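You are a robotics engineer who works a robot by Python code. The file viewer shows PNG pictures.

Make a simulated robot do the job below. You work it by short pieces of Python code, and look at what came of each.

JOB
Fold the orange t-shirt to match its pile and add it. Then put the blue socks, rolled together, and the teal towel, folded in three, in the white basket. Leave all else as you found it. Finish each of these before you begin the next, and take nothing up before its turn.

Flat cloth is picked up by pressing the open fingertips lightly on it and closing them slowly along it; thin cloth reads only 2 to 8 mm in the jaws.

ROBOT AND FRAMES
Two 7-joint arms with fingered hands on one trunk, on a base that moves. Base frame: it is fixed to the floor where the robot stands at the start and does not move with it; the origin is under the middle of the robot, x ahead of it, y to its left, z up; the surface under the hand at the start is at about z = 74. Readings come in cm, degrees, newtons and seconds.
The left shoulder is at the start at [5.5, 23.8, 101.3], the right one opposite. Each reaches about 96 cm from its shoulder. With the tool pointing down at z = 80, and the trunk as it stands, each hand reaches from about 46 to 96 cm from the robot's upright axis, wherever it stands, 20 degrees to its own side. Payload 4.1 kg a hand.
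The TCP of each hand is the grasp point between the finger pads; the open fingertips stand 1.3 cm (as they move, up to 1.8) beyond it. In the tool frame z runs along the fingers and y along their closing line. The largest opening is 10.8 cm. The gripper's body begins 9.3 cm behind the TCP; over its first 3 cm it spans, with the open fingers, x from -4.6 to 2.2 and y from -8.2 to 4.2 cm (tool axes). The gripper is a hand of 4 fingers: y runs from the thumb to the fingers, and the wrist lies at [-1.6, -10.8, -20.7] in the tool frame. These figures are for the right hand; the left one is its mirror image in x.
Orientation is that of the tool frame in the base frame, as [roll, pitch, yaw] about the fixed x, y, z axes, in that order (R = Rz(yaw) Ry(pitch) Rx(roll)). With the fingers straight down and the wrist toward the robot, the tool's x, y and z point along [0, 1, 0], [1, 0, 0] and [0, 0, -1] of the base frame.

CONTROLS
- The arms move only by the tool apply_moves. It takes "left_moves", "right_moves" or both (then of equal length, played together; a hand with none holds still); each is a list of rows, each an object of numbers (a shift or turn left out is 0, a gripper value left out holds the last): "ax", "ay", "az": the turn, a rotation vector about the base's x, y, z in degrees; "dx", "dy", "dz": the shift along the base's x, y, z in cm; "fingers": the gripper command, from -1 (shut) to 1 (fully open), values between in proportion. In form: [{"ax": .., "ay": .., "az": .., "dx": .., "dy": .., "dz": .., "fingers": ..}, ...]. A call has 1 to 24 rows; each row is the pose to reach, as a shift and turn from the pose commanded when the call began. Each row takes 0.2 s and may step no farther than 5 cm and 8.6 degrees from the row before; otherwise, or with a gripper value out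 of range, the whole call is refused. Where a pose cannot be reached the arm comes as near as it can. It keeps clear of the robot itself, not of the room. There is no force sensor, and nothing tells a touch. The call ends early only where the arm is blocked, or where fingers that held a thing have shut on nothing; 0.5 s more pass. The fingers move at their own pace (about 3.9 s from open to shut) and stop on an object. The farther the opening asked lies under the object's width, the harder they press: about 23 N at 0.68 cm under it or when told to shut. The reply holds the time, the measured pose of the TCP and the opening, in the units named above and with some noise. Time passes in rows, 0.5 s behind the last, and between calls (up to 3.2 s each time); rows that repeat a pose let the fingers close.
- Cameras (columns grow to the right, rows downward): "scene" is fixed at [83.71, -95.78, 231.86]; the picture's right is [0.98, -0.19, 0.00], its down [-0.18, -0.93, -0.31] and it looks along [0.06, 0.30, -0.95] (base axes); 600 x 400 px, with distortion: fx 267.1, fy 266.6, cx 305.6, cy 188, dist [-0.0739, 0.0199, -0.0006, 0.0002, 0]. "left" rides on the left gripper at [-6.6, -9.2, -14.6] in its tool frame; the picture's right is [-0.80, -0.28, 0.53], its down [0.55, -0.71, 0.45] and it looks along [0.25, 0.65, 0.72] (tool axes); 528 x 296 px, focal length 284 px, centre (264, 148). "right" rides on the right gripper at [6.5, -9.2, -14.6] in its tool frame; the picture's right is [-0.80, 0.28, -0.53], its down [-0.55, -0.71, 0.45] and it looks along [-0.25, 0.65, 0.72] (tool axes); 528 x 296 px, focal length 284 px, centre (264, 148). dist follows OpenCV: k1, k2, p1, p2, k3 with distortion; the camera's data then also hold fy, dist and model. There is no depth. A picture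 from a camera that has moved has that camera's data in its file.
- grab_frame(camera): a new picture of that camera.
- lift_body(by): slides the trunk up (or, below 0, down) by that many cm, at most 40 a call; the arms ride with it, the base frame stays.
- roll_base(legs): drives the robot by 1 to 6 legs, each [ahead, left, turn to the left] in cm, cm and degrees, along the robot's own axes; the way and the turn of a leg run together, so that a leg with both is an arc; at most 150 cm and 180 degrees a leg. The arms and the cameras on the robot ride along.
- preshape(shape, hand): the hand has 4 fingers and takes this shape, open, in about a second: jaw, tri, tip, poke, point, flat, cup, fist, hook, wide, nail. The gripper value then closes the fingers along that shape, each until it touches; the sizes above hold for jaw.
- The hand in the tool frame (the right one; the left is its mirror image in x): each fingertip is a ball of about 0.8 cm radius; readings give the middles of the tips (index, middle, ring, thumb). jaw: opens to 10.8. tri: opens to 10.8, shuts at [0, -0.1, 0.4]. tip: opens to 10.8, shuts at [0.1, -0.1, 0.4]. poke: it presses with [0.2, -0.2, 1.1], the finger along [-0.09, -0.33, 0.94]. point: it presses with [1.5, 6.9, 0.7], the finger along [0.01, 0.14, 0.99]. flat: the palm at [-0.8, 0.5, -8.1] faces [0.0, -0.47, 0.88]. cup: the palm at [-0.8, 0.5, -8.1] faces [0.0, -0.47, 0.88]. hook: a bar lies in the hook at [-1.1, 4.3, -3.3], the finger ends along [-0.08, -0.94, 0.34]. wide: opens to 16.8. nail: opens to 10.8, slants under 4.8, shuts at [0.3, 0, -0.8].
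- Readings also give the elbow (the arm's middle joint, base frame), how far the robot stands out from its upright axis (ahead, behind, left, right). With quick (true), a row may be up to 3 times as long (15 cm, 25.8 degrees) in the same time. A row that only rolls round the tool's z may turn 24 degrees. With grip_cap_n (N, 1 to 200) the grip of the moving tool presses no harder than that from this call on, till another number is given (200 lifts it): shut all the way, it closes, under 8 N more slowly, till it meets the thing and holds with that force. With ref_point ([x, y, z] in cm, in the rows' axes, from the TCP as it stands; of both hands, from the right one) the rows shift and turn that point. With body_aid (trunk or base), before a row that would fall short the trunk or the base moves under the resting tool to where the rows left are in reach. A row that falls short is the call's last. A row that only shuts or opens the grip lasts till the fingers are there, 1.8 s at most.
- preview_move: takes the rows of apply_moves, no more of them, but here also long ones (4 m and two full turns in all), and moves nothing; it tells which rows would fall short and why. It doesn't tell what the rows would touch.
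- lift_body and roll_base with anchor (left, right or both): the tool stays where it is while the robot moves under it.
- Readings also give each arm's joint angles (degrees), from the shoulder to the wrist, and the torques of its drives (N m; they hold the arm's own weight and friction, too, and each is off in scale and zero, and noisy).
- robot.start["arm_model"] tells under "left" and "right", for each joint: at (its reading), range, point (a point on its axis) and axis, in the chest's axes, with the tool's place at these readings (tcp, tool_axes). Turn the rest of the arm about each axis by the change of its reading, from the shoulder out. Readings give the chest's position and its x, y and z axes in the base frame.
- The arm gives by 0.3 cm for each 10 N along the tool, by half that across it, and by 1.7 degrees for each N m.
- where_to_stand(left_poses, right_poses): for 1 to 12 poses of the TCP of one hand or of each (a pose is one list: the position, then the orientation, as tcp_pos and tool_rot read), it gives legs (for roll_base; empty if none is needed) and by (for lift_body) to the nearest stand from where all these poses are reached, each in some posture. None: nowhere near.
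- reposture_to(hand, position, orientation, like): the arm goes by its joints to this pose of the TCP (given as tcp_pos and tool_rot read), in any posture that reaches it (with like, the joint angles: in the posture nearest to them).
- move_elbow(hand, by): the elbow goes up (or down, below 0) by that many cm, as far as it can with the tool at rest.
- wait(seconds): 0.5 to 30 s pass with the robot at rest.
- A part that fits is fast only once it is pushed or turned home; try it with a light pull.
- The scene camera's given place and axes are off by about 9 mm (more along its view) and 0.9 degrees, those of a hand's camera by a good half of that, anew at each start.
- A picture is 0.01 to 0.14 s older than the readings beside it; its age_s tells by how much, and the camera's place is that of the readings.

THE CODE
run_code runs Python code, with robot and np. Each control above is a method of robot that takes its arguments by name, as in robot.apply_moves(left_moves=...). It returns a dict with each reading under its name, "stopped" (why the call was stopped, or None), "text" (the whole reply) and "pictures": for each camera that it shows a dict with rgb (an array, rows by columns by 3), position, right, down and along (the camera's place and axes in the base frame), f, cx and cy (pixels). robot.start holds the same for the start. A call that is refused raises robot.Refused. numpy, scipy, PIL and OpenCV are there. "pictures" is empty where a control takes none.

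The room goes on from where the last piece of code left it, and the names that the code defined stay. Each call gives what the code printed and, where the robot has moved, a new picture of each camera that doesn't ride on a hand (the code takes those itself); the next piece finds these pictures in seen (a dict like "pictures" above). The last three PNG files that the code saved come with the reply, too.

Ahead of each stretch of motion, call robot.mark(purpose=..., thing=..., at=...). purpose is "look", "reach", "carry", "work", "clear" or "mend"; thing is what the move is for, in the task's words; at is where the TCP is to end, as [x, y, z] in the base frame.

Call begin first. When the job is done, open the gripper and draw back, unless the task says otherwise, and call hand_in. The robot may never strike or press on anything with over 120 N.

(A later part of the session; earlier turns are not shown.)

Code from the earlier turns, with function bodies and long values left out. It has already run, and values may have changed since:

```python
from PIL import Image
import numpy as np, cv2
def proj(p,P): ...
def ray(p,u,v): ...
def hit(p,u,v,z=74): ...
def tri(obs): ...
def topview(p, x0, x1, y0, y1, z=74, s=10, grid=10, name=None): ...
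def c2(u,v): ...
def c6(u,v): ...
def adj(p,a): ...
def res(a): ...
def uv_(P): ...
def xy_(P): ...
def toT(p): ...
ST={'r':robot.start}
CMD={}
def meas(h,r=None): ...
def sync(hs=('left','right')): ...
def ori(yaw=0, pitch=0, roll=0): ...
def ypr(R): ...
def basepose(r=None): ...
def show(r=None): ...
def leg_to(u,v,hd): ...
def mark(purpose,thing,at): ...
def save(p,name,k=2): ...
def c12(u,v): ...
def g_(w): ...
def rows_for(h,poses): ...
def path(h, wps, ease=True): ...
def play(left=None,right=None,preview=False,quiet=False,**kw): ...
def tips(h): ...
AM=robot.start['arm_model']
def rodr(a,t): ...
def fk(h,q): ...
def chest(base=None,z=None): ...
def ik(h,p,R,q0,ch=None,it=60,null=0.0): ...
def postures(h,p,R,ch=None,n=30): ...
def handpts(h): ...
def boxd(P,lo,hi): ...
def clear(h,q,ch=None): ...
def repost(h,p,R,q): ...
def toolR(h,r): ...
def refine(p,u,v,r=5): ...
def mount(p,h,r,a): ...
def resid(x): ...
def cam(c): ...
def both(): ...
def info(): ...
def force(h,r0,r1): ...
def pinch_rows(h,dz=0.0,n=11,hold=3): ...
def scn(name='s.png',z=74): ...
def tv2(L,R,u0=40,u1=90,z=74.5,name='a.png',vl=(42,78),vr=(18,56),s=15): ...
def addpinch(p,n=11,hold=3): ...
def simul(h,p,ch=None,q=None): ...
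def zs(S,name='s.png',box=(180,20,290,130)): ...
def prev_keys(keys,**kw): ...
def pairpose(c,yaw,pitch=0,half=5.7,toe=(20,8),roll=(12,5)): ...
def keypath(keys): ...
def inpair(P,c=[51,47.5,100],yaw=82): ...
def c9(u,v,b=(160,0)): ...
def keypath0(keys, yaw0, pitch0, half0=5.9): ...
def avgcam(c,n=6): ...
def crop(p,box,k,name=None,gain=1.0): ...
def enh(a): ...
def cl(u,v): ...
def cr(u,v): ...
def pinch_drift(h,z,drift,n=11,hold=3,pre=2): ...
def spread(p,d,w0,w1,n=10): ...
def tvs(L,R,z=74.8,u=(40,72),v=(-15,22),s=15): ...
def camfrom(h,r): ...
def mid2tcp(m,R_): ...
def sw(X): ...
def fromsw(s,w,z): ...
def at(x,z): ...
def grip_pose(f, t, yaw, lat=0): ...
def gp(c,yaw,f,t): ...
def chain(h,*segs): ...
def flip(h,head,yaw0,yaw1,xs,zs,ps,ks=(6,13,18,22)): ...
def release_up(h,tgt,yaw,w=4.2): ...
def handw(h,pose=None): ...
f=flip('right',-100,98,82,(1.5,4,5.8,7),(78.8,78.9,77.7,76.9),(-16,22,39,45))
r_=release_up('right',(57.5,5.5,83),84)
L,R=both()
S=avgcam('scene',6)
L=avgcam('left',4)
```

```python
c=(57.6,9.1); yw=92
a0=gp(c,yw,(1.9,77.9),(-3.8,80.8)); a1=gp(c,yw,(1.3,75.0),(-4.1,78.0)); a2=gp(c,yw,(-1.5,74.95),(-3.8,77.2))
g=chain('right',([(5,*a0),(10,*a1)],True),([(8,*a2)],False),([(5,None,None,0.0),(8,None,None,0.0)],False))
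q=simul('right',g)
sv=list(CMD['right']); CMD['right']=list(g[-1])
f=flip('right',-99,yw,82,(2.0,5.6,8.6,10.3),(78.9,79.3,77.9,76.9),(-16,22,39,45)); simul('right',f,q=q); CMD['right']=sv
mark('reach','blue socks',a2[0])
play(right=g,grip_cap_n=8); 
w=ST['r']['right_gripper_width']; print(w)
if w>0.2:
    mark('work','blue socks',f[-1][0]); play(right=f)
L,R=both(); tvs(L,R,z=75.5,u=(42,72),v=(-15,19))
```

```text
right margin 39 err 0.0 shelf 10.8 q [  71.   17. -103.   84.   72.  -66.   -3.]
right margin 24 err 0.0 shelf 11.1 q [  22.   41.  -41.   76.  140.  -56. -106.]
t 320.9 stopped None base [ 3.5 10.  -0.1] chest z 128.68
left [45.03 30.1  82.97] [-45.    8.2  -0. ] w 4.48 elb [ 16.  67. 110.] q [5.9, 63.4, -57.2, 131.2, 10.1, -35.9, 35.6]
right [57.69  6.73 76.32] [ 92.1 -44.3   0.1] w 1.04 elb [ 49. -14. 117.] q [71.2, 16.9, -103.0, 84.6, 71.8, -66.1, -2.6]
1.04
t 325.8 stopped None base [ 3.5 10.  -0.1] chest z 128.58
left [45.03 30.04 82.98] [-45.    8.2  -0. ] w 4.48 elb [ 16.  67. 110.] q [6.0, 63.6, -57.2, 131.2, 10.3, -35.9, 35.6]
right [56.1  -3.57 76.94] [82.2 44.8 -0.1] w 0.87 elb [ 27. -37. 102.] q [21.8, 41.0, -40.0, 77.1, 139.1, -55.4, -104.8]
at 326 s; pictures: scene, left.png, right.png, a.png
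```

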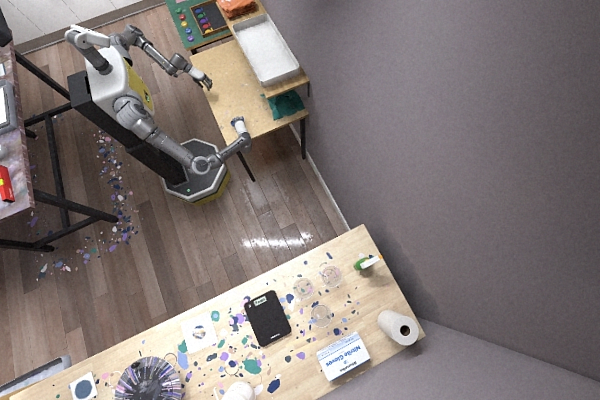

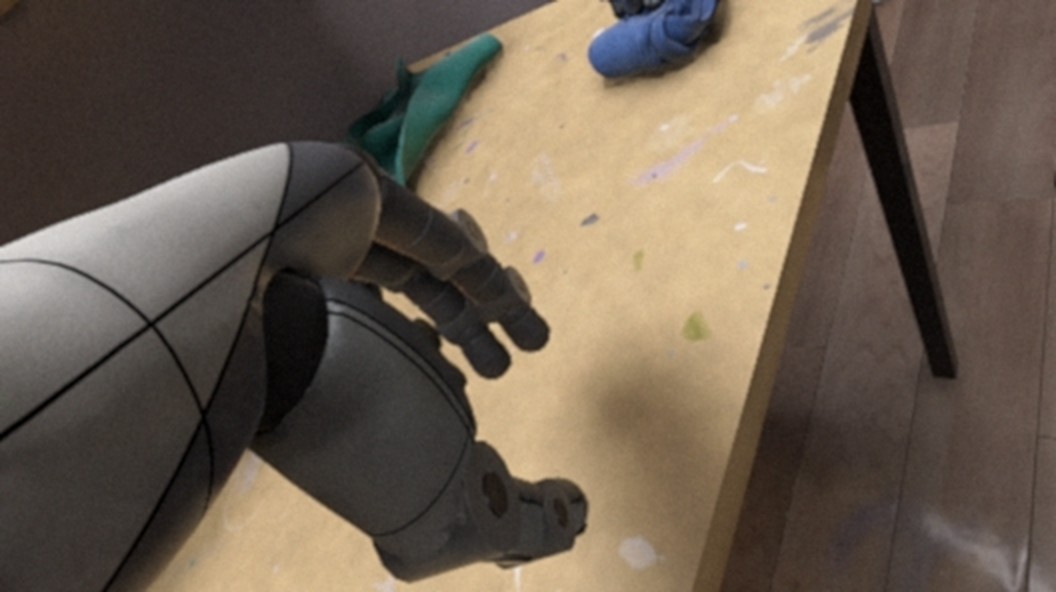

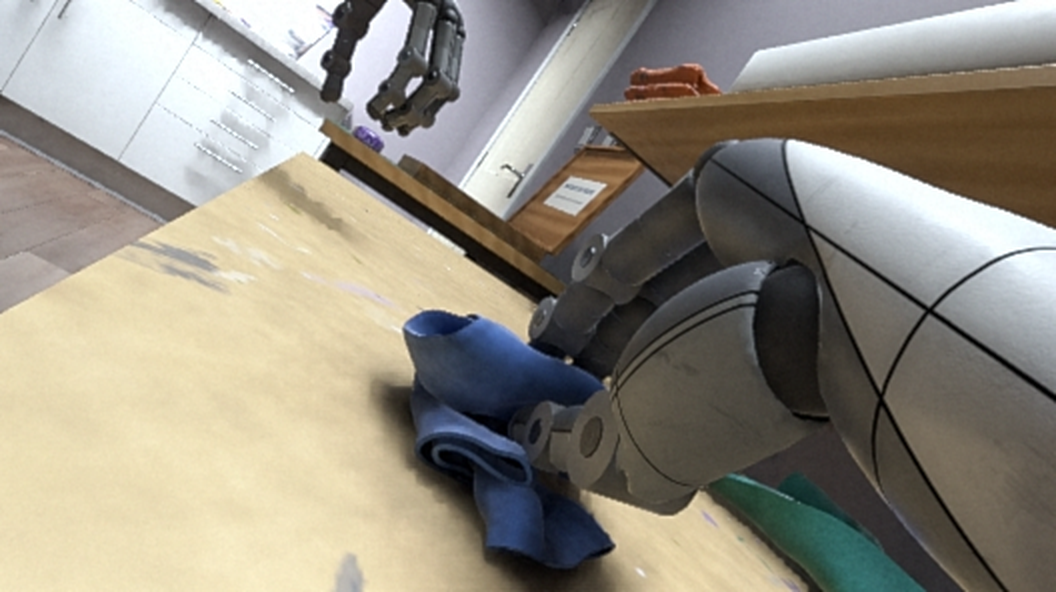

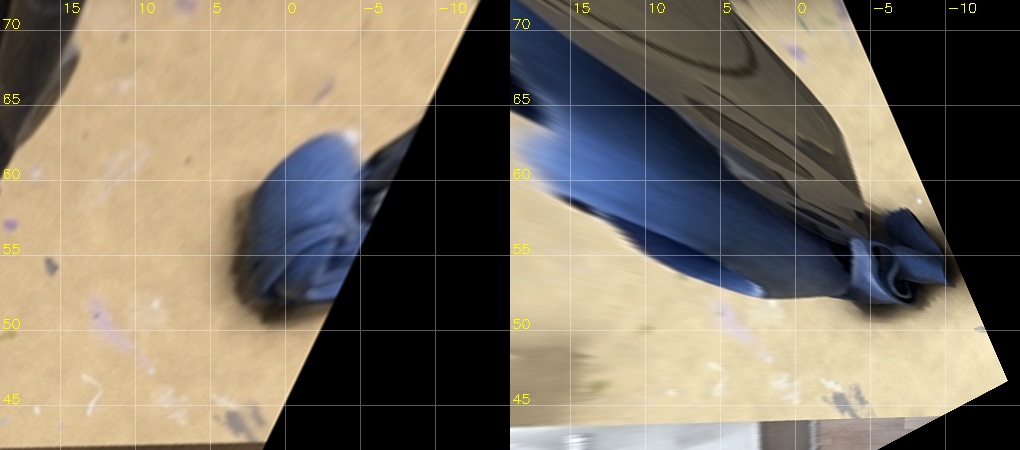

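```python
r_=release_up('right',(56.3,-2,83),84); simul('right',r_)
mark('clear','blue socks',(56.3,-2,83))
play(right=r_)
L,R=both(); tvs(L,R,z=76,u=(42,72),v=(-17,15))
```

```text
right margin 25 err 0.0 shelf 12.6 q [ 68.  49. -98. 111.  68. -41.  -2.]
t 330.7 stopped None base [ 3.5 10.  -0.1] chest z 128.61
left [45.07 30.12 82.94] [-45.    8.2  -0. ] w 4.48 elb [ 16.  67. 110.] q [5.9, 63.5, -57.2, 131.2, 10.2, -35.9, 35.6]
right [56.37 -1.95 83.  ] [ 83.8 -15.2   0.1] w 4.12 elb [ 44. -35. 122.] q [66.2, 49.4, -95.8, 112.0, 67.2, -42.1, -2.2]
at 331 s; pictures: scene, left.png, right.png, a.png
```

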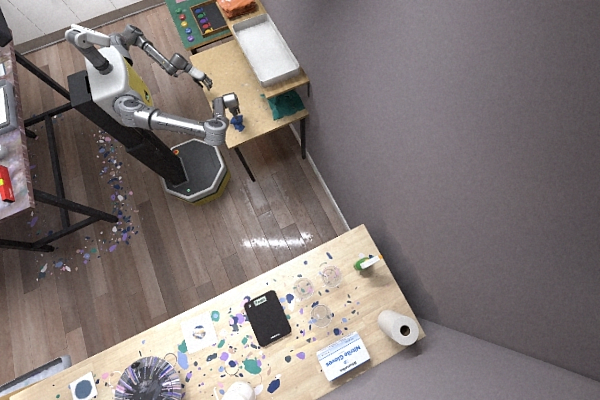

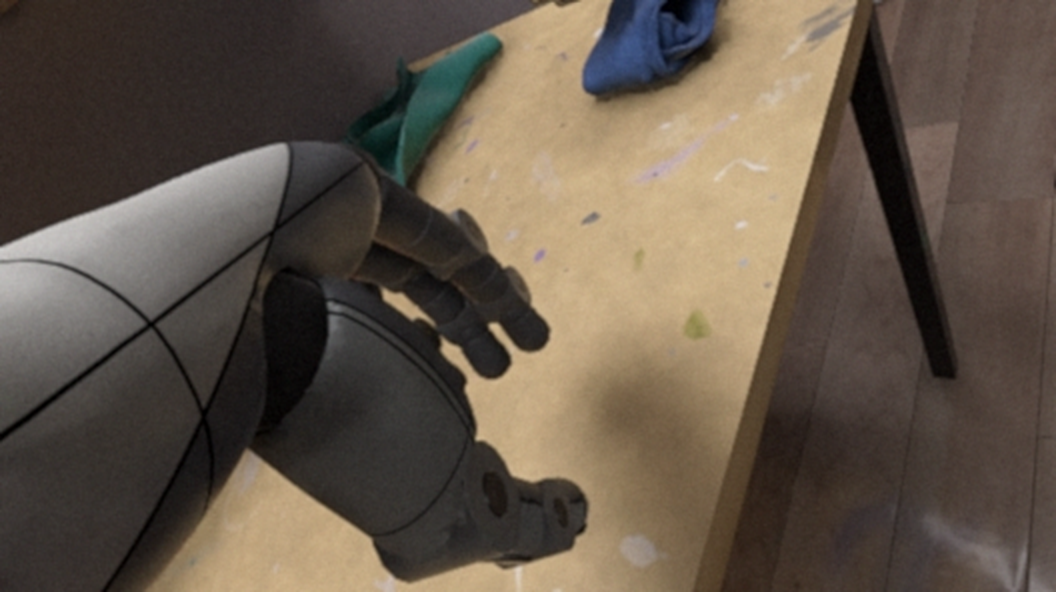

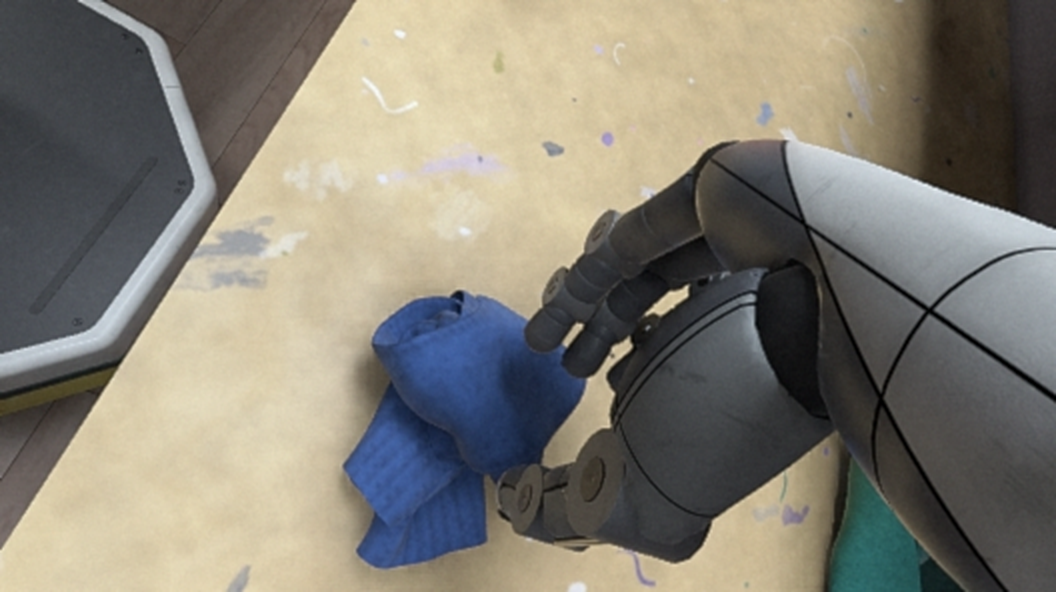

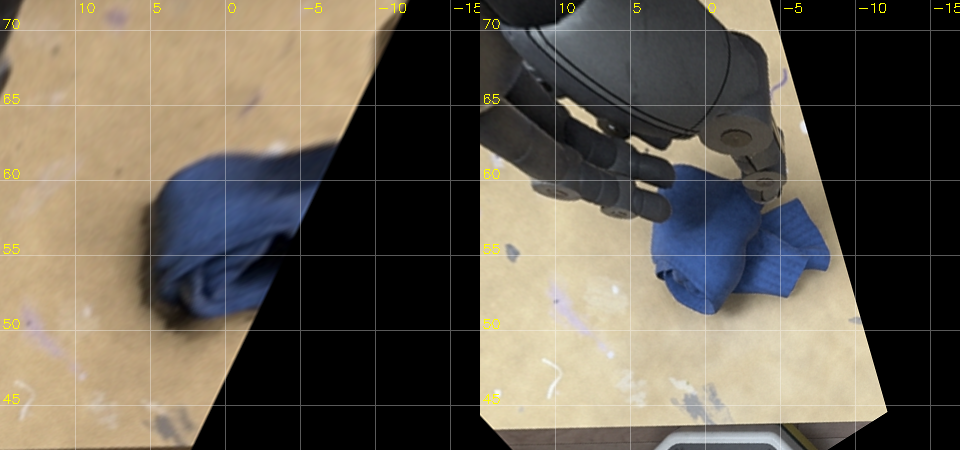

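```python
print(tri([(L,*c2(663,78)),(R,*c2(461,292))]))
print(tri([(L,*c2(590,92)),(R,*c2(584,385))]))
print(tri([(L,*c2(716,15)),(R,*c2(375,345))]))
for px in ((461,292),(520,312),(584,385)): print(hit(R,*c2(*px),75.5).round(1))
for px in ((345,465),(358,553),(385,568),(485,540)): print('cuff',hit(R,*c2(*px),75.2).round(1))
for px in ((400,400),(450,435),(490,477)): print('front',hit(R,*c2(*px),77).round(1))
S=avgcam('scene',6); topview(S,40,75,-20,25,75.5,22,grid=5,name='s.png'); L=avgcam('left',4); crop(L,(275,0,375,60),10,'l.png',gain=1.7); crop(R,(150,130,310,296),5,'r.png',gain=1.5); _=0
```

```text
(array([53.90067957,  3.53276092, 75.20292635]), array([0.02, 0.02]))
(array([61.44509491,  2.18844258, 74.70367067]), array([0.21, 0.21]))
(array([51.24394569, -0.67760953, 75.9090995 ]), array([0.08, 0.08]))
[53.8  3.4 75.5]
[56.9  3.9 75.5]
[61.3  2.  75.5]
cuff [52.4 -5.3 75.2]
cuff [54.2 -8.1 75.2]
cuff [55.5 -8.3 75.2]
cuff [59.1 -6.1 75.2]
front [53.  -2.5 77. ]
front [55.4 -2.9 77. ]
front [57.7 -3.8 77. ]
at 331 s; pictures: s.png, l.png, r.png
```

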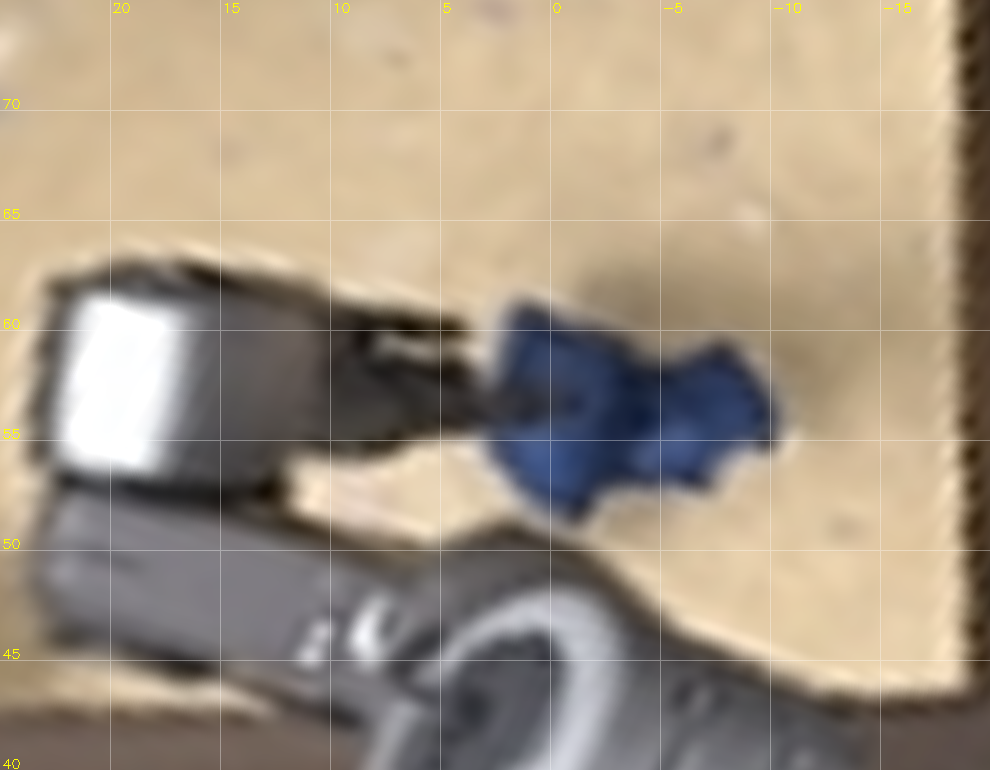

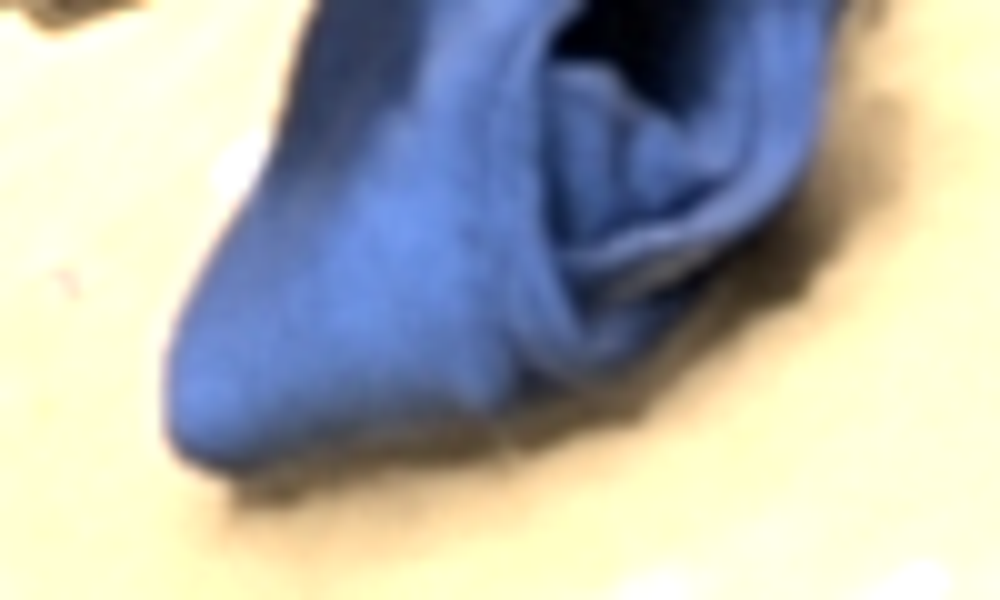

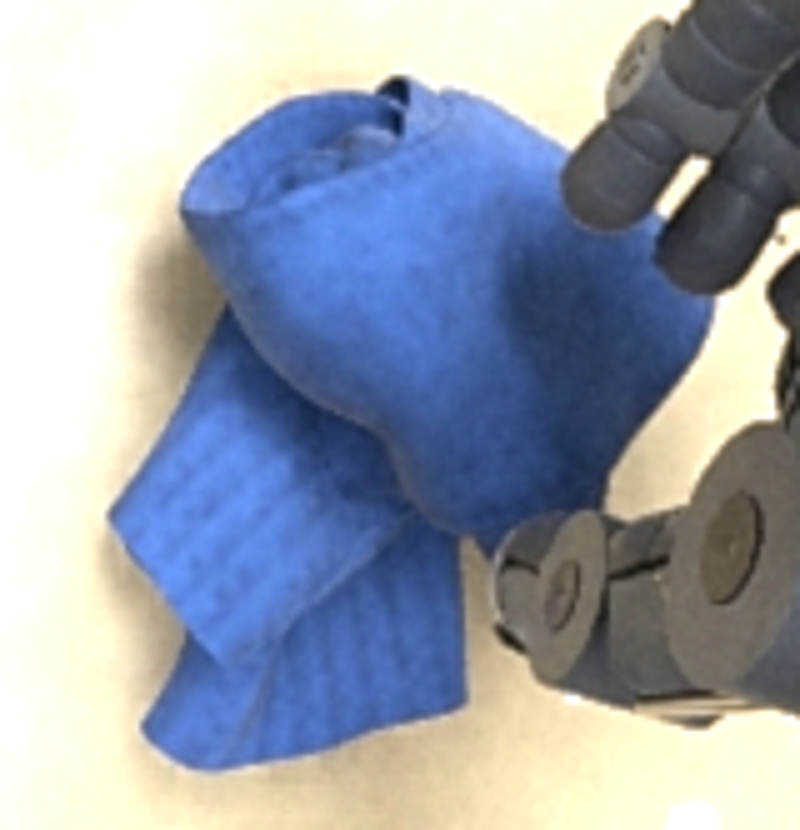

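```python
c=(56.6,3.5); yw=84
a0=gp(c,yw,(1.9,78.2),(-3.8,81.3)); a1=gp(c,yw,(1.3,75.0),(-4.2,78.2)); a2=gp(c,yw,(-1.5,74.95),(-3.8,77.3))
g=chain('right',([(5,*a0),(10,*a1)],True),([(8,*a2)],False),([(5,None,None,0.0),(8,None,None,0.0)],False))
q=simul('right',g)
sv=list(CMD['right']); CMD['right']=list(g[-1])
f=flip('right',-93,yw,82,(2.0,5.7,8.8,10.6),(78.9,79.4,78.0,76.9),(-16,22,39,45)); simul('right',f,q=q); CMD['right']=sv
print(f[-1][0])
```

```text
right margin 33 err 0.0 shelf 11.8 q [  71.   24. -105.   91.   71.  -65.    5.]
right margin 19 err 0.0 shelf 12.1 q [  22.   45.  -40.   71.  145.  -62. -110.]
[55.7906494  -9.50772997 76.9       ]
at 331 s; pictures: none, as the robot has not moved
```

```python
mark('reach','blue socks',a2[0])
play(right=g,grip_cap_n=8,quiet=True); 
w=ST['r']['right_gripper_width']; print(w)
if w>0.2:
    mark('work','blue socks',f[-1][0]); play(right=f)
R=cam('right'); save(R,'right.png'); S=avgcam('scene',4); topview(S,40,75,-25,20,75.5,22,grid=5,name='s.png'); _=0
```

```text
1.01
t 342.2 stopped None base [ 3.5 10.  -0.1] chest z 128.55
left [45.02 30.02 82.99] [-45.    8.2   0.1] w 4.48 elb [ 16.  67. 110.] q [6.0, 63.6, -57.2, 131.2, 10.3, -35.9, 35.6]
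right [55.81 -9.54 76.91] [81.9 44.9  0.1] w 0.53 elb [ 26. -38. 103.] q [20.7, 44.0, -36.9, 72.3, 141.6, -63.0, -107.3]
at 342 s; pictures: scene, right.png, s.png
```

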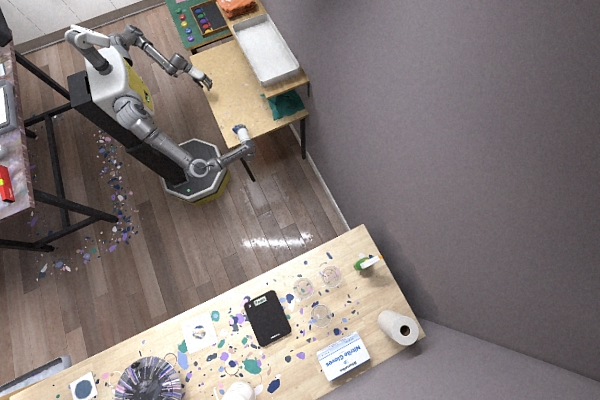

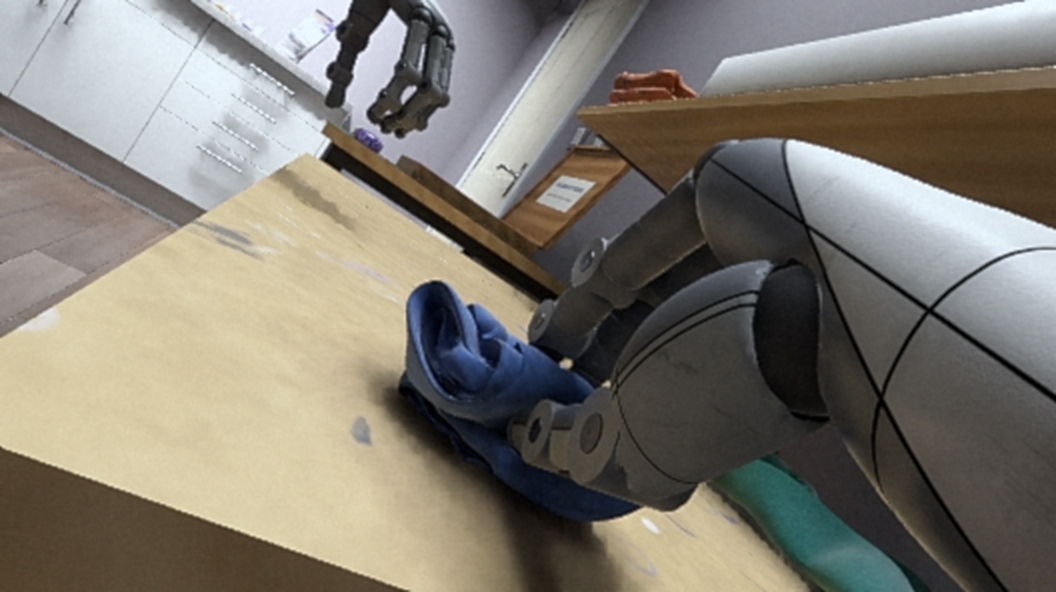

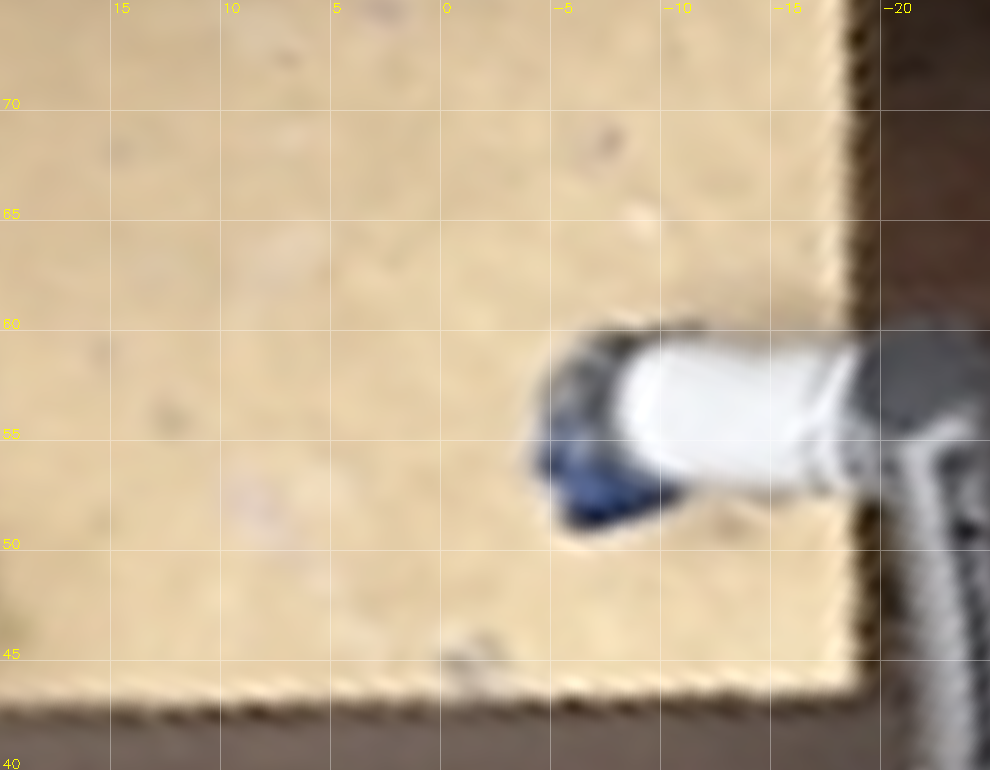

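```python
P,R_,g0=CMD['right']; zt=R_.apply([0,0,1]); yt=R_.apply([0,1,0])
r_=path('right',[(5,P+0.7*yt-0.2*zt,None,2.2),(9,P+0.7*yt-2.8*zt+[0,0,0.8],ori(82,40),3.2),(20,(57,-8,85),ori(82,-5),7.5)],ease=False); simul('right',r_)
mark('clear','blue socks',(57,-8,85))
play(right=r_)
R=avgcam('right',3); save(R,'right.png'); topview(R,44,68,-18,6,76.5,35,grid=5,name='a.png'); S=avgcam('scene',4); topview(S,40,75,-25,20,75.5,22,grid=5,name='s.png'); _=0
```

```text
right margin 22 err 0.0 shelf 12.4 q [ 58.  60. -85. 113.  79. -37. -20.]
t 346.9 stopped None base [ 3.5 10.  -0.1] chest z 128.62
left [45.05 30.06 82.96] [-45.    8.2  -0. ] w 4.48 elb [ 16.  67. 110.] q [5.9, 63.5, -57.2, 131.2, 10.2, -35.9, 35.6]
right [56.99 -7.98 84.99] [82.  -4.9  0. ] w 7.58 elb [ 37. -42. 121.] q [55.1, 60.7, -81.7, 114.2, 78.1, -38.5, -20.5]
at 347 s; pictures: scene, right.png, a.png, s.png
```

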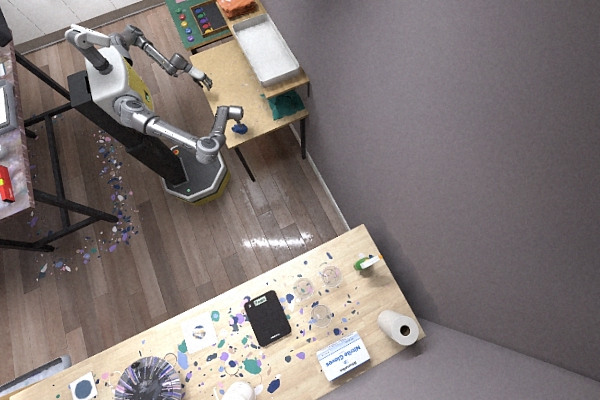

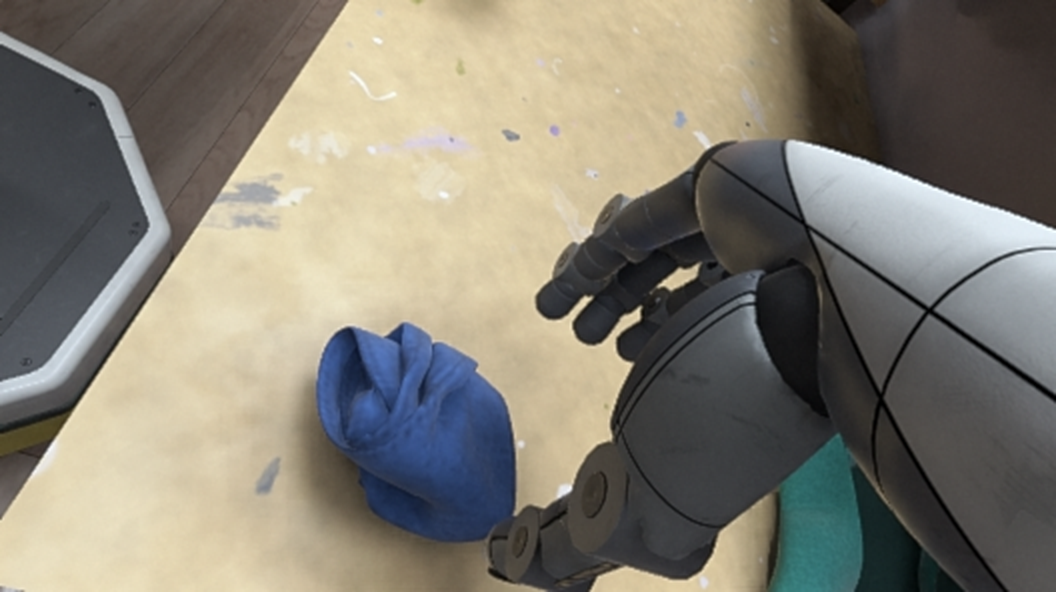

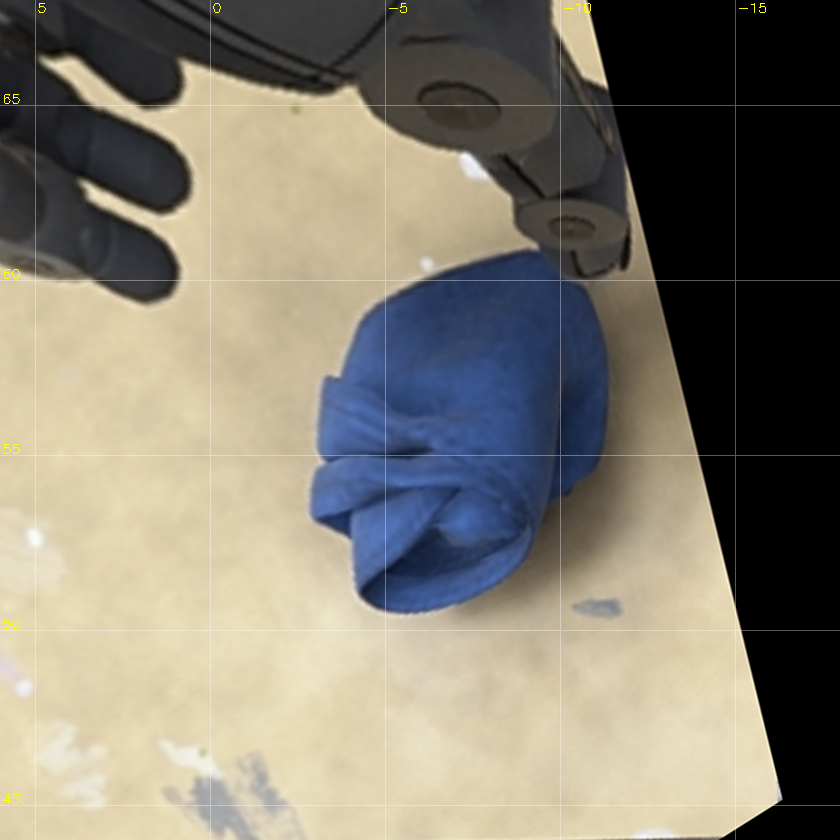

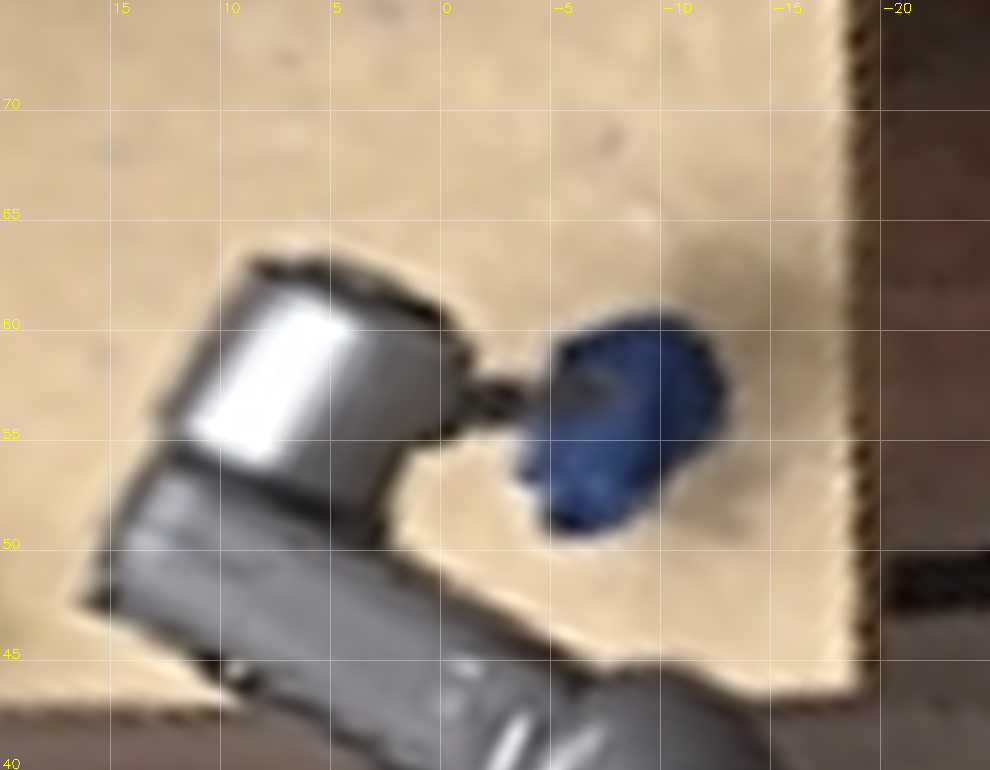

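```python
S=avgcam('scene',8); a=topview(S,68,110,-25,50,113,14,grid=5); b=topview(S,68,110,-25,50,107.5,14,grid=5); Image.fromarray(np.vstack([a,b])).save('a.png')
for base in ((3.5,10,0),(10,10,0)):
    ch=chest(base,128.6)
    for yw,pt in ((20,0),(20,12),(45,0),(70,0)):
        q,e,mg,P=ik('right',(87,-1,109.5),ori(yw,pt),[31,34,-61,88,10,-58,68],ch,it=100,null=0.5); print(base,yw,pt,q.round(0),round(e,2),round(mg))
print(AM['right']['lo'],AM['right']['hi'])
```

```text
(3.5, 10, 0) 20 0 [ 77.  37. -65.  73.  64. -61.  34.] 0.0 54
(3.5, 10, 0) 20 12 [ 69.  40. -60.  83.  47. -54.  42.] 0.0 61
(3.5, 10, 0) 45 0 [ 76.  34. -55.  63.  80. -62.  -5.] 0.0 53
(3.5, 10, 0) 70 0 [ 81.  24. -43.  36.  89. -76. -48.] 0.0 34
(10, 10, 0) 20 0 [ 76.  46. -70.  92.  61. -62.  48.] 0.0 52
(10, 10, 0) 20 12 [ 67.  47. -63.  99.  43. -58.  53.] 0.0 45
(10, 10, 0) 45 0 [ 73.  45. -61.  85.  78. -59.  10.] 0.0 56
(10, 10, 0) 70 0 [ 73.  39. -51.  72.  94. -70. -28.] 0.0 45
[ -66.  -23. -147.    2. -164. -115. -172.] [170. 147. 147. 144. 164. 115. 172.]
at 347 s; pictures: a.png
```

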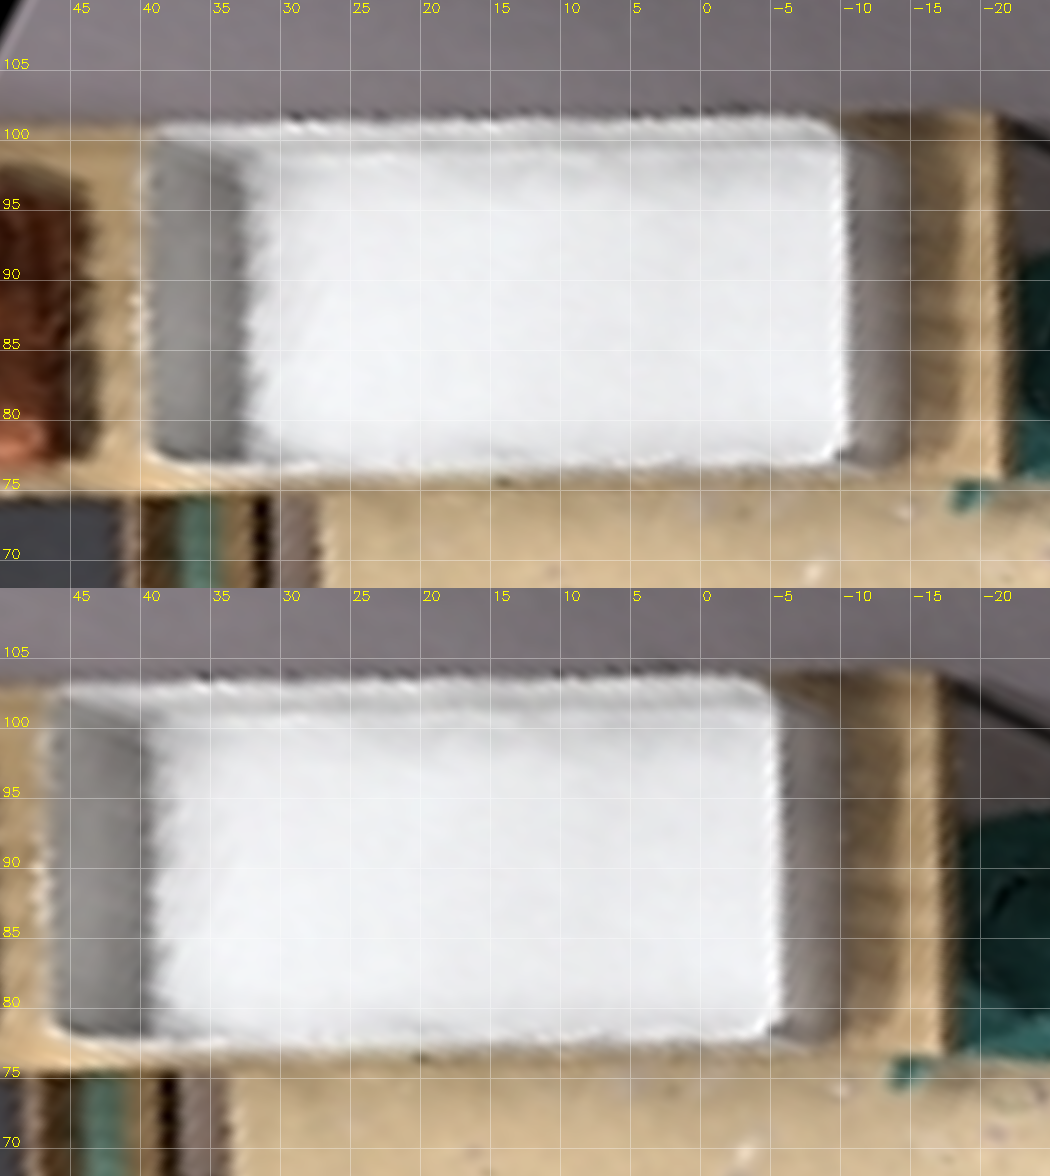

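```python
g=chain('right',([(5,(56.4,-7.2,80.5),ori(78,-2),9.4),(10,(56.2,-7.2,75.7),ori(76,0),9.4)],True),([(14,None,None,1.6),(16,None,None,1.6)],False))
q=simul('right',g)
mark('reach','blue socks',g[-1][0]); play(right=g,grip_cap_n=8); info()
up=path('right',[(7,(56.6,-7,82),ori(73,0),None)]); simul('right',up)
mark('carry','blue socks',(87,-1,109.4)); play(right=up)
L,R=both()
```

```text
right margin 31 err 0.0 shelf 12.5 q [ 45.  54. -83. 105.  70. -28. -19.]
t 355.6 stopped None base [ 3.5 10.  -0.1] chest z 128.62
left [45.04 30.04 82.98] [-45.    8.2  -0. ] w 4.48 elb [ 16.  67. 110.] q [5.9, 63.5, -57.2, 131.1, 10.2, -35.8, 35.6]
right [56.17 -7.23 75.76] [75.9 -0.2  0.3] w 1.58 elb [ 35. -41. 114.] q [44.6, 54.7, -81.9, 105.2, 69.4, -28.4, -18.6]
left tips [[-0.88, 2.94, 0.47], [0.99, 2.99, 0.4], [2.8, 2.99, 0.0], [0.29, -3.04, 0.29]] tipz [82.93 83.01 83.41 82.26] err [ 0.04  0.04 -0.02] tq [8.86, 13.46, 7.52, 8.11, -1.29, 0.7, 0.09]
right tips [[0.84, 1.47, 0.36], [-0.93, 1.66, 0.34], [-2.74, 1.06, 0.02], [-0.01, -1.39, 0.19]] tipz [75.4  75.41 75.72 75.57] err [-0.03 -0.03  0.06] tq [17.71, 9.95, 10.2, 3.1, -0.42, 0.41, -0.31]
right margin 31 err 0.0 shelf 14.9 q [ 46.  59. -78. 113.  66. -33.  -9.]
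t 357.3 stopped None base [ 3.5 10.  -0.1] chest z 128.61
left [45.03 30.03 82.98] [-45.    8.2  -0. ] w 4.48 elb [ 16.  67. 110.] q [5.9, 63.5, -57.2, 131.2, 10.2, -35.8, 35.6]
right [56.58 -7.08 82.  ] [73.  -0.1  0.1] w 1.27 elb [ 35. -42. 117.] q [47.0, 59.5, -79.3, 113.4, 65.5, -32.0, -8.5]
at 358 s; pictures: scene, left.png, right.png
```

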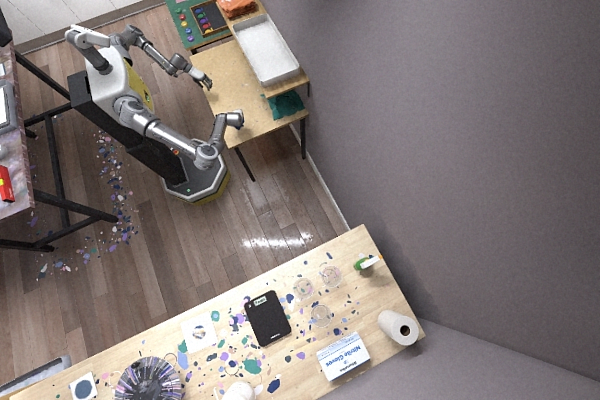

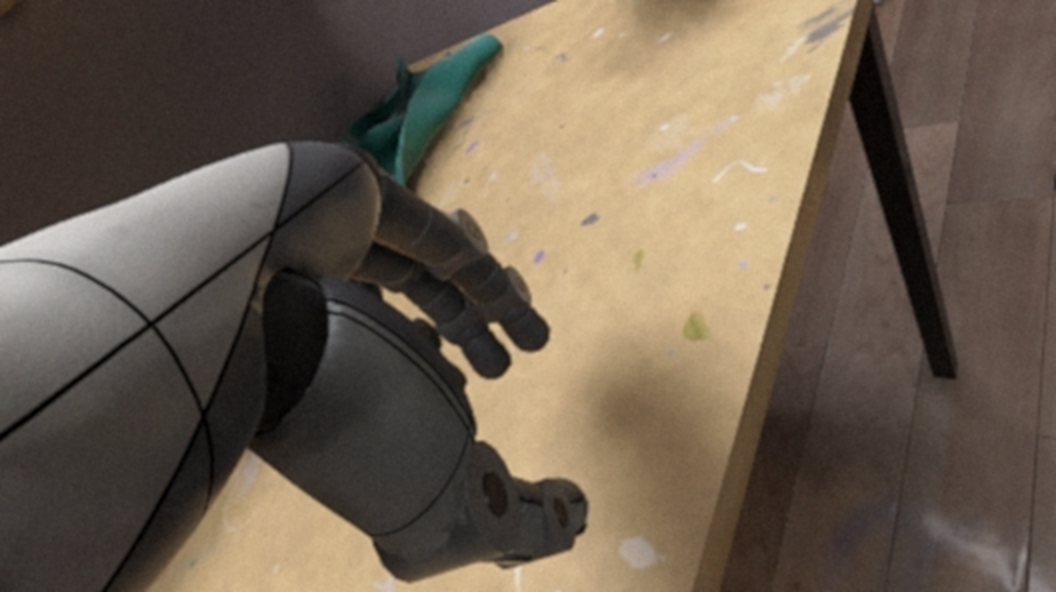

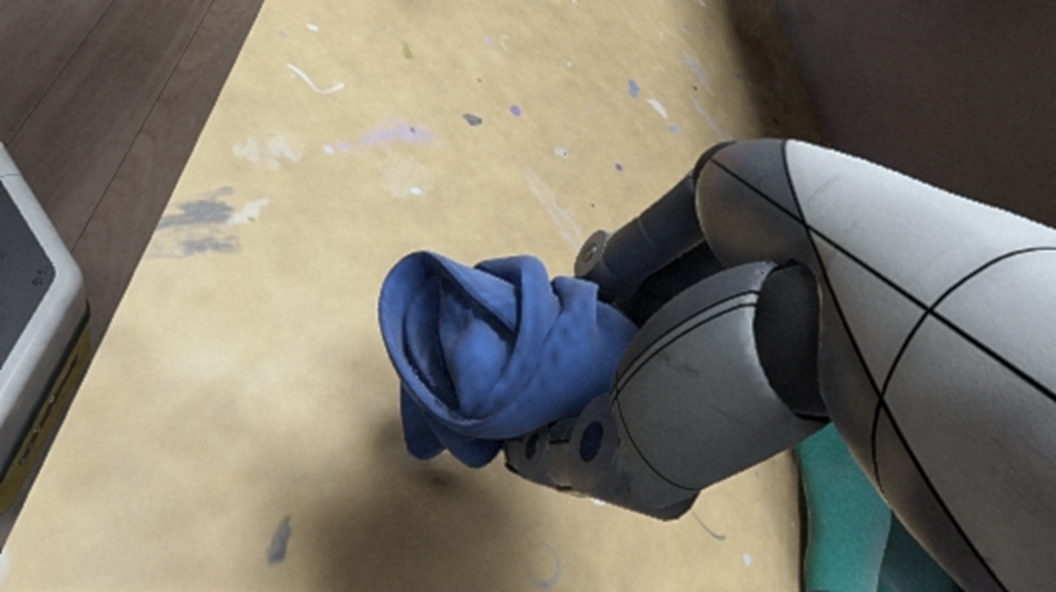

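```python
p=path('right',[(6,(58.5,-6,93),ori(62,0),None),(13,(62,-4,111),ori(46,3),None),(18,(69,-3,120),ori(35,5),None),(24,(84,-1.5,119),ori(25,5),None)])
q=simul('right',p)
print(np.array([x[0] for x in p]).round(1)[10:])
```

```text
right margin 14 err 0.0 shelf 1.2 q [ 82.  46. -63.  86.  68. -62.  35.]
[[ 60.6  -4.6 105.9]
 [ 61.3  -4.3 108.7]
 [ 62.1  -4.  111.2]
 [ 63.1  -3.7 113.7]
 [ 64.5  -3.5 116.3]
 [ 66.2  -3.3 118.5]
 [ 68.   -3.1 119.8]
 [ 70.   -2.9 120. ]
 [ 72.3  -2.6 120. ]
 [ 74.8  -2.4 119.9]
 [ 77.7  -2.1 119.7]
 [ 80.7  -1.8 119.5]
 [ 83.2  -1.6 119.1]
 [ 84.   -1.5 119. ]]
at 358 s; pictures: none, as the robot has not moved
```

```python
p=path('right',[(6,(60,-6,93),ori(62,0),None),(13,(63.5,-4,111),ori(46,3),None),(18,(70,-3,120.5),ori(35,5),None),(24,(84,-1.5,119.5),ori(25,5),None)])
q=simul('right',p)
play(right=p)
R=avgcam('right',3); save(R,'right.png'); a=topview(R,68,108,-20,45,113,14,grid=5); b=topview(R,68,108,-20,45,107.5,14,grid=5); Image.fromarray(np.vstack([a,b])).save('a.png')
```

```text
right margin 17 err 0.0 shelf 1.7 q [ 82.  46. -64.  86.  68. -62.  35.]
t 363.0 stopped None base [ 3.5 10.  -0.1] chest z 128.63
left [45.02 30.07 82.98] [-45.    8.2  -0. ] w 4.48 elb [ 16.  67. 110.] q [5.7, 63.5, -57.2, 131.3, 10.0, -35.9, 35.6]
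right [ 84.02  -1.43 119.46] [25.   4.8 -0.2] w 1.27 elb [ 48. -30. 132.] q [81.9, 46.7, -62.9, 87.2, 67.8, -63.0, 35.8]
at 364 s; pictures: scene, right.png, a.png
```

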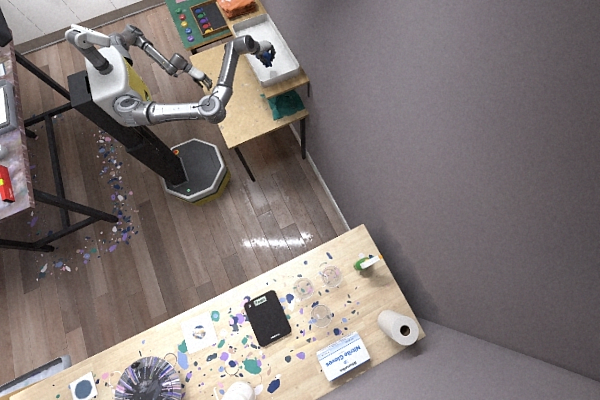

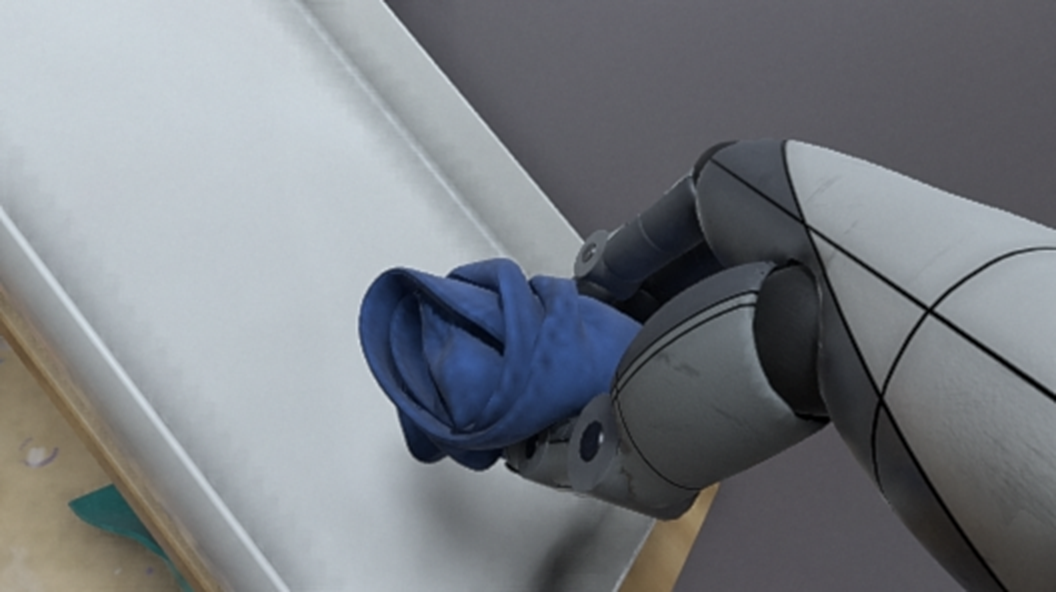

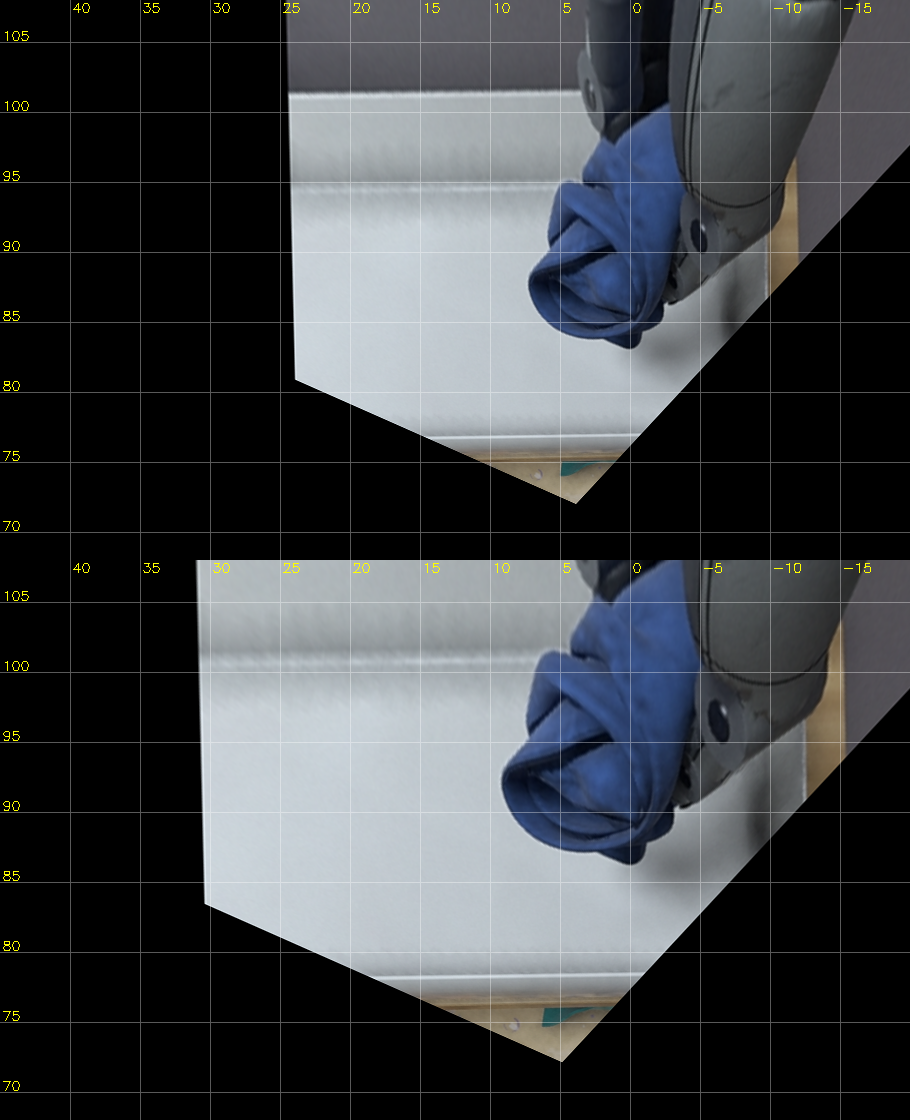

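```python
p=path('right',[(6,(86.5,-2.6,113),ori(21,2),None),(10,(88.3,-2.4,110.4),ori(20,0),None),(14,(90,-2.0,109.5),ori(20,0),None)])
simul('right',p); mark('carry','blue socks',(90,-2,109.5)); play(right=p,quiet=True); info()
o=chain('right',([(12,None,None,8.6)],False),([(5,(89.7,-2,114.5),None,None),(11,(86,-2,121),ori(20,3),None)],True))
simul('right',o); mark('clear','blue socks',(86,-2,121)); play(right=o,grip_cap_n=200)
R=avgcam('right',3); save(R,'right.png'); topview(R,76,104,-14,16,110,30,grid=5,name='a.png'); S=avgcam('scene',4); topview(S,68,110,-25,50,109,14,grid=5,name='s.png'); _=0
```

```text
right margin 52 err 0.0 shelf 0.0 q [ 80.  34. -67.  64.  68. -58.  29.]
left tips [[-0.88, 2.94, 0.47], [0.99, 2.99, 0.4], [2.8, 2.99, 0.0], [0.29, -3.04, 0.29]] tipz [82.92 83.   83.4  82.25] err [ 0.04  0.09 -0.03] tq [8.65, 13.93, 7.56, 8.19, -1.26, 0.7, 0.11]
right tips [[0.92, 1.43, 0.43], [-1.01, 1.43, 0.46], [-2.81, 0.95, 0.02], [0.01, -1.51, 0.43]] tipz [109.12 109.1  109.54 109.12] err [ 0.02 -0.03  0.05] tq [27.8, 8.74, 10.91, 0.76, -1.0, 0.45, -0.29]
right margin 49 err 0.0 shelf 0.0 q [ 85.  43. -64.  79.  69. -66.  36.]
t 375.4 stopped None base [ 3.5 10.  -0.1] chest z 128.6
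left [45.05 30.08 82.97] [-45.    8.2  -0. ] w 4.48 elb [ 16.  67. 110.] q [5.8, 63.6, -57.2, 131.3, 10.1, -35.9, 35.6]
right [ 85.98  -2.03 120.97] [19.9  2.9  0.1] w 8.85 elb [ 48. -28. 134.] q [85.3, 44.2, -63.9, 80.2, 69.3, -65.9, 36.7]
at 375 s; pictures: scene, right.png, a.png, s.png
```

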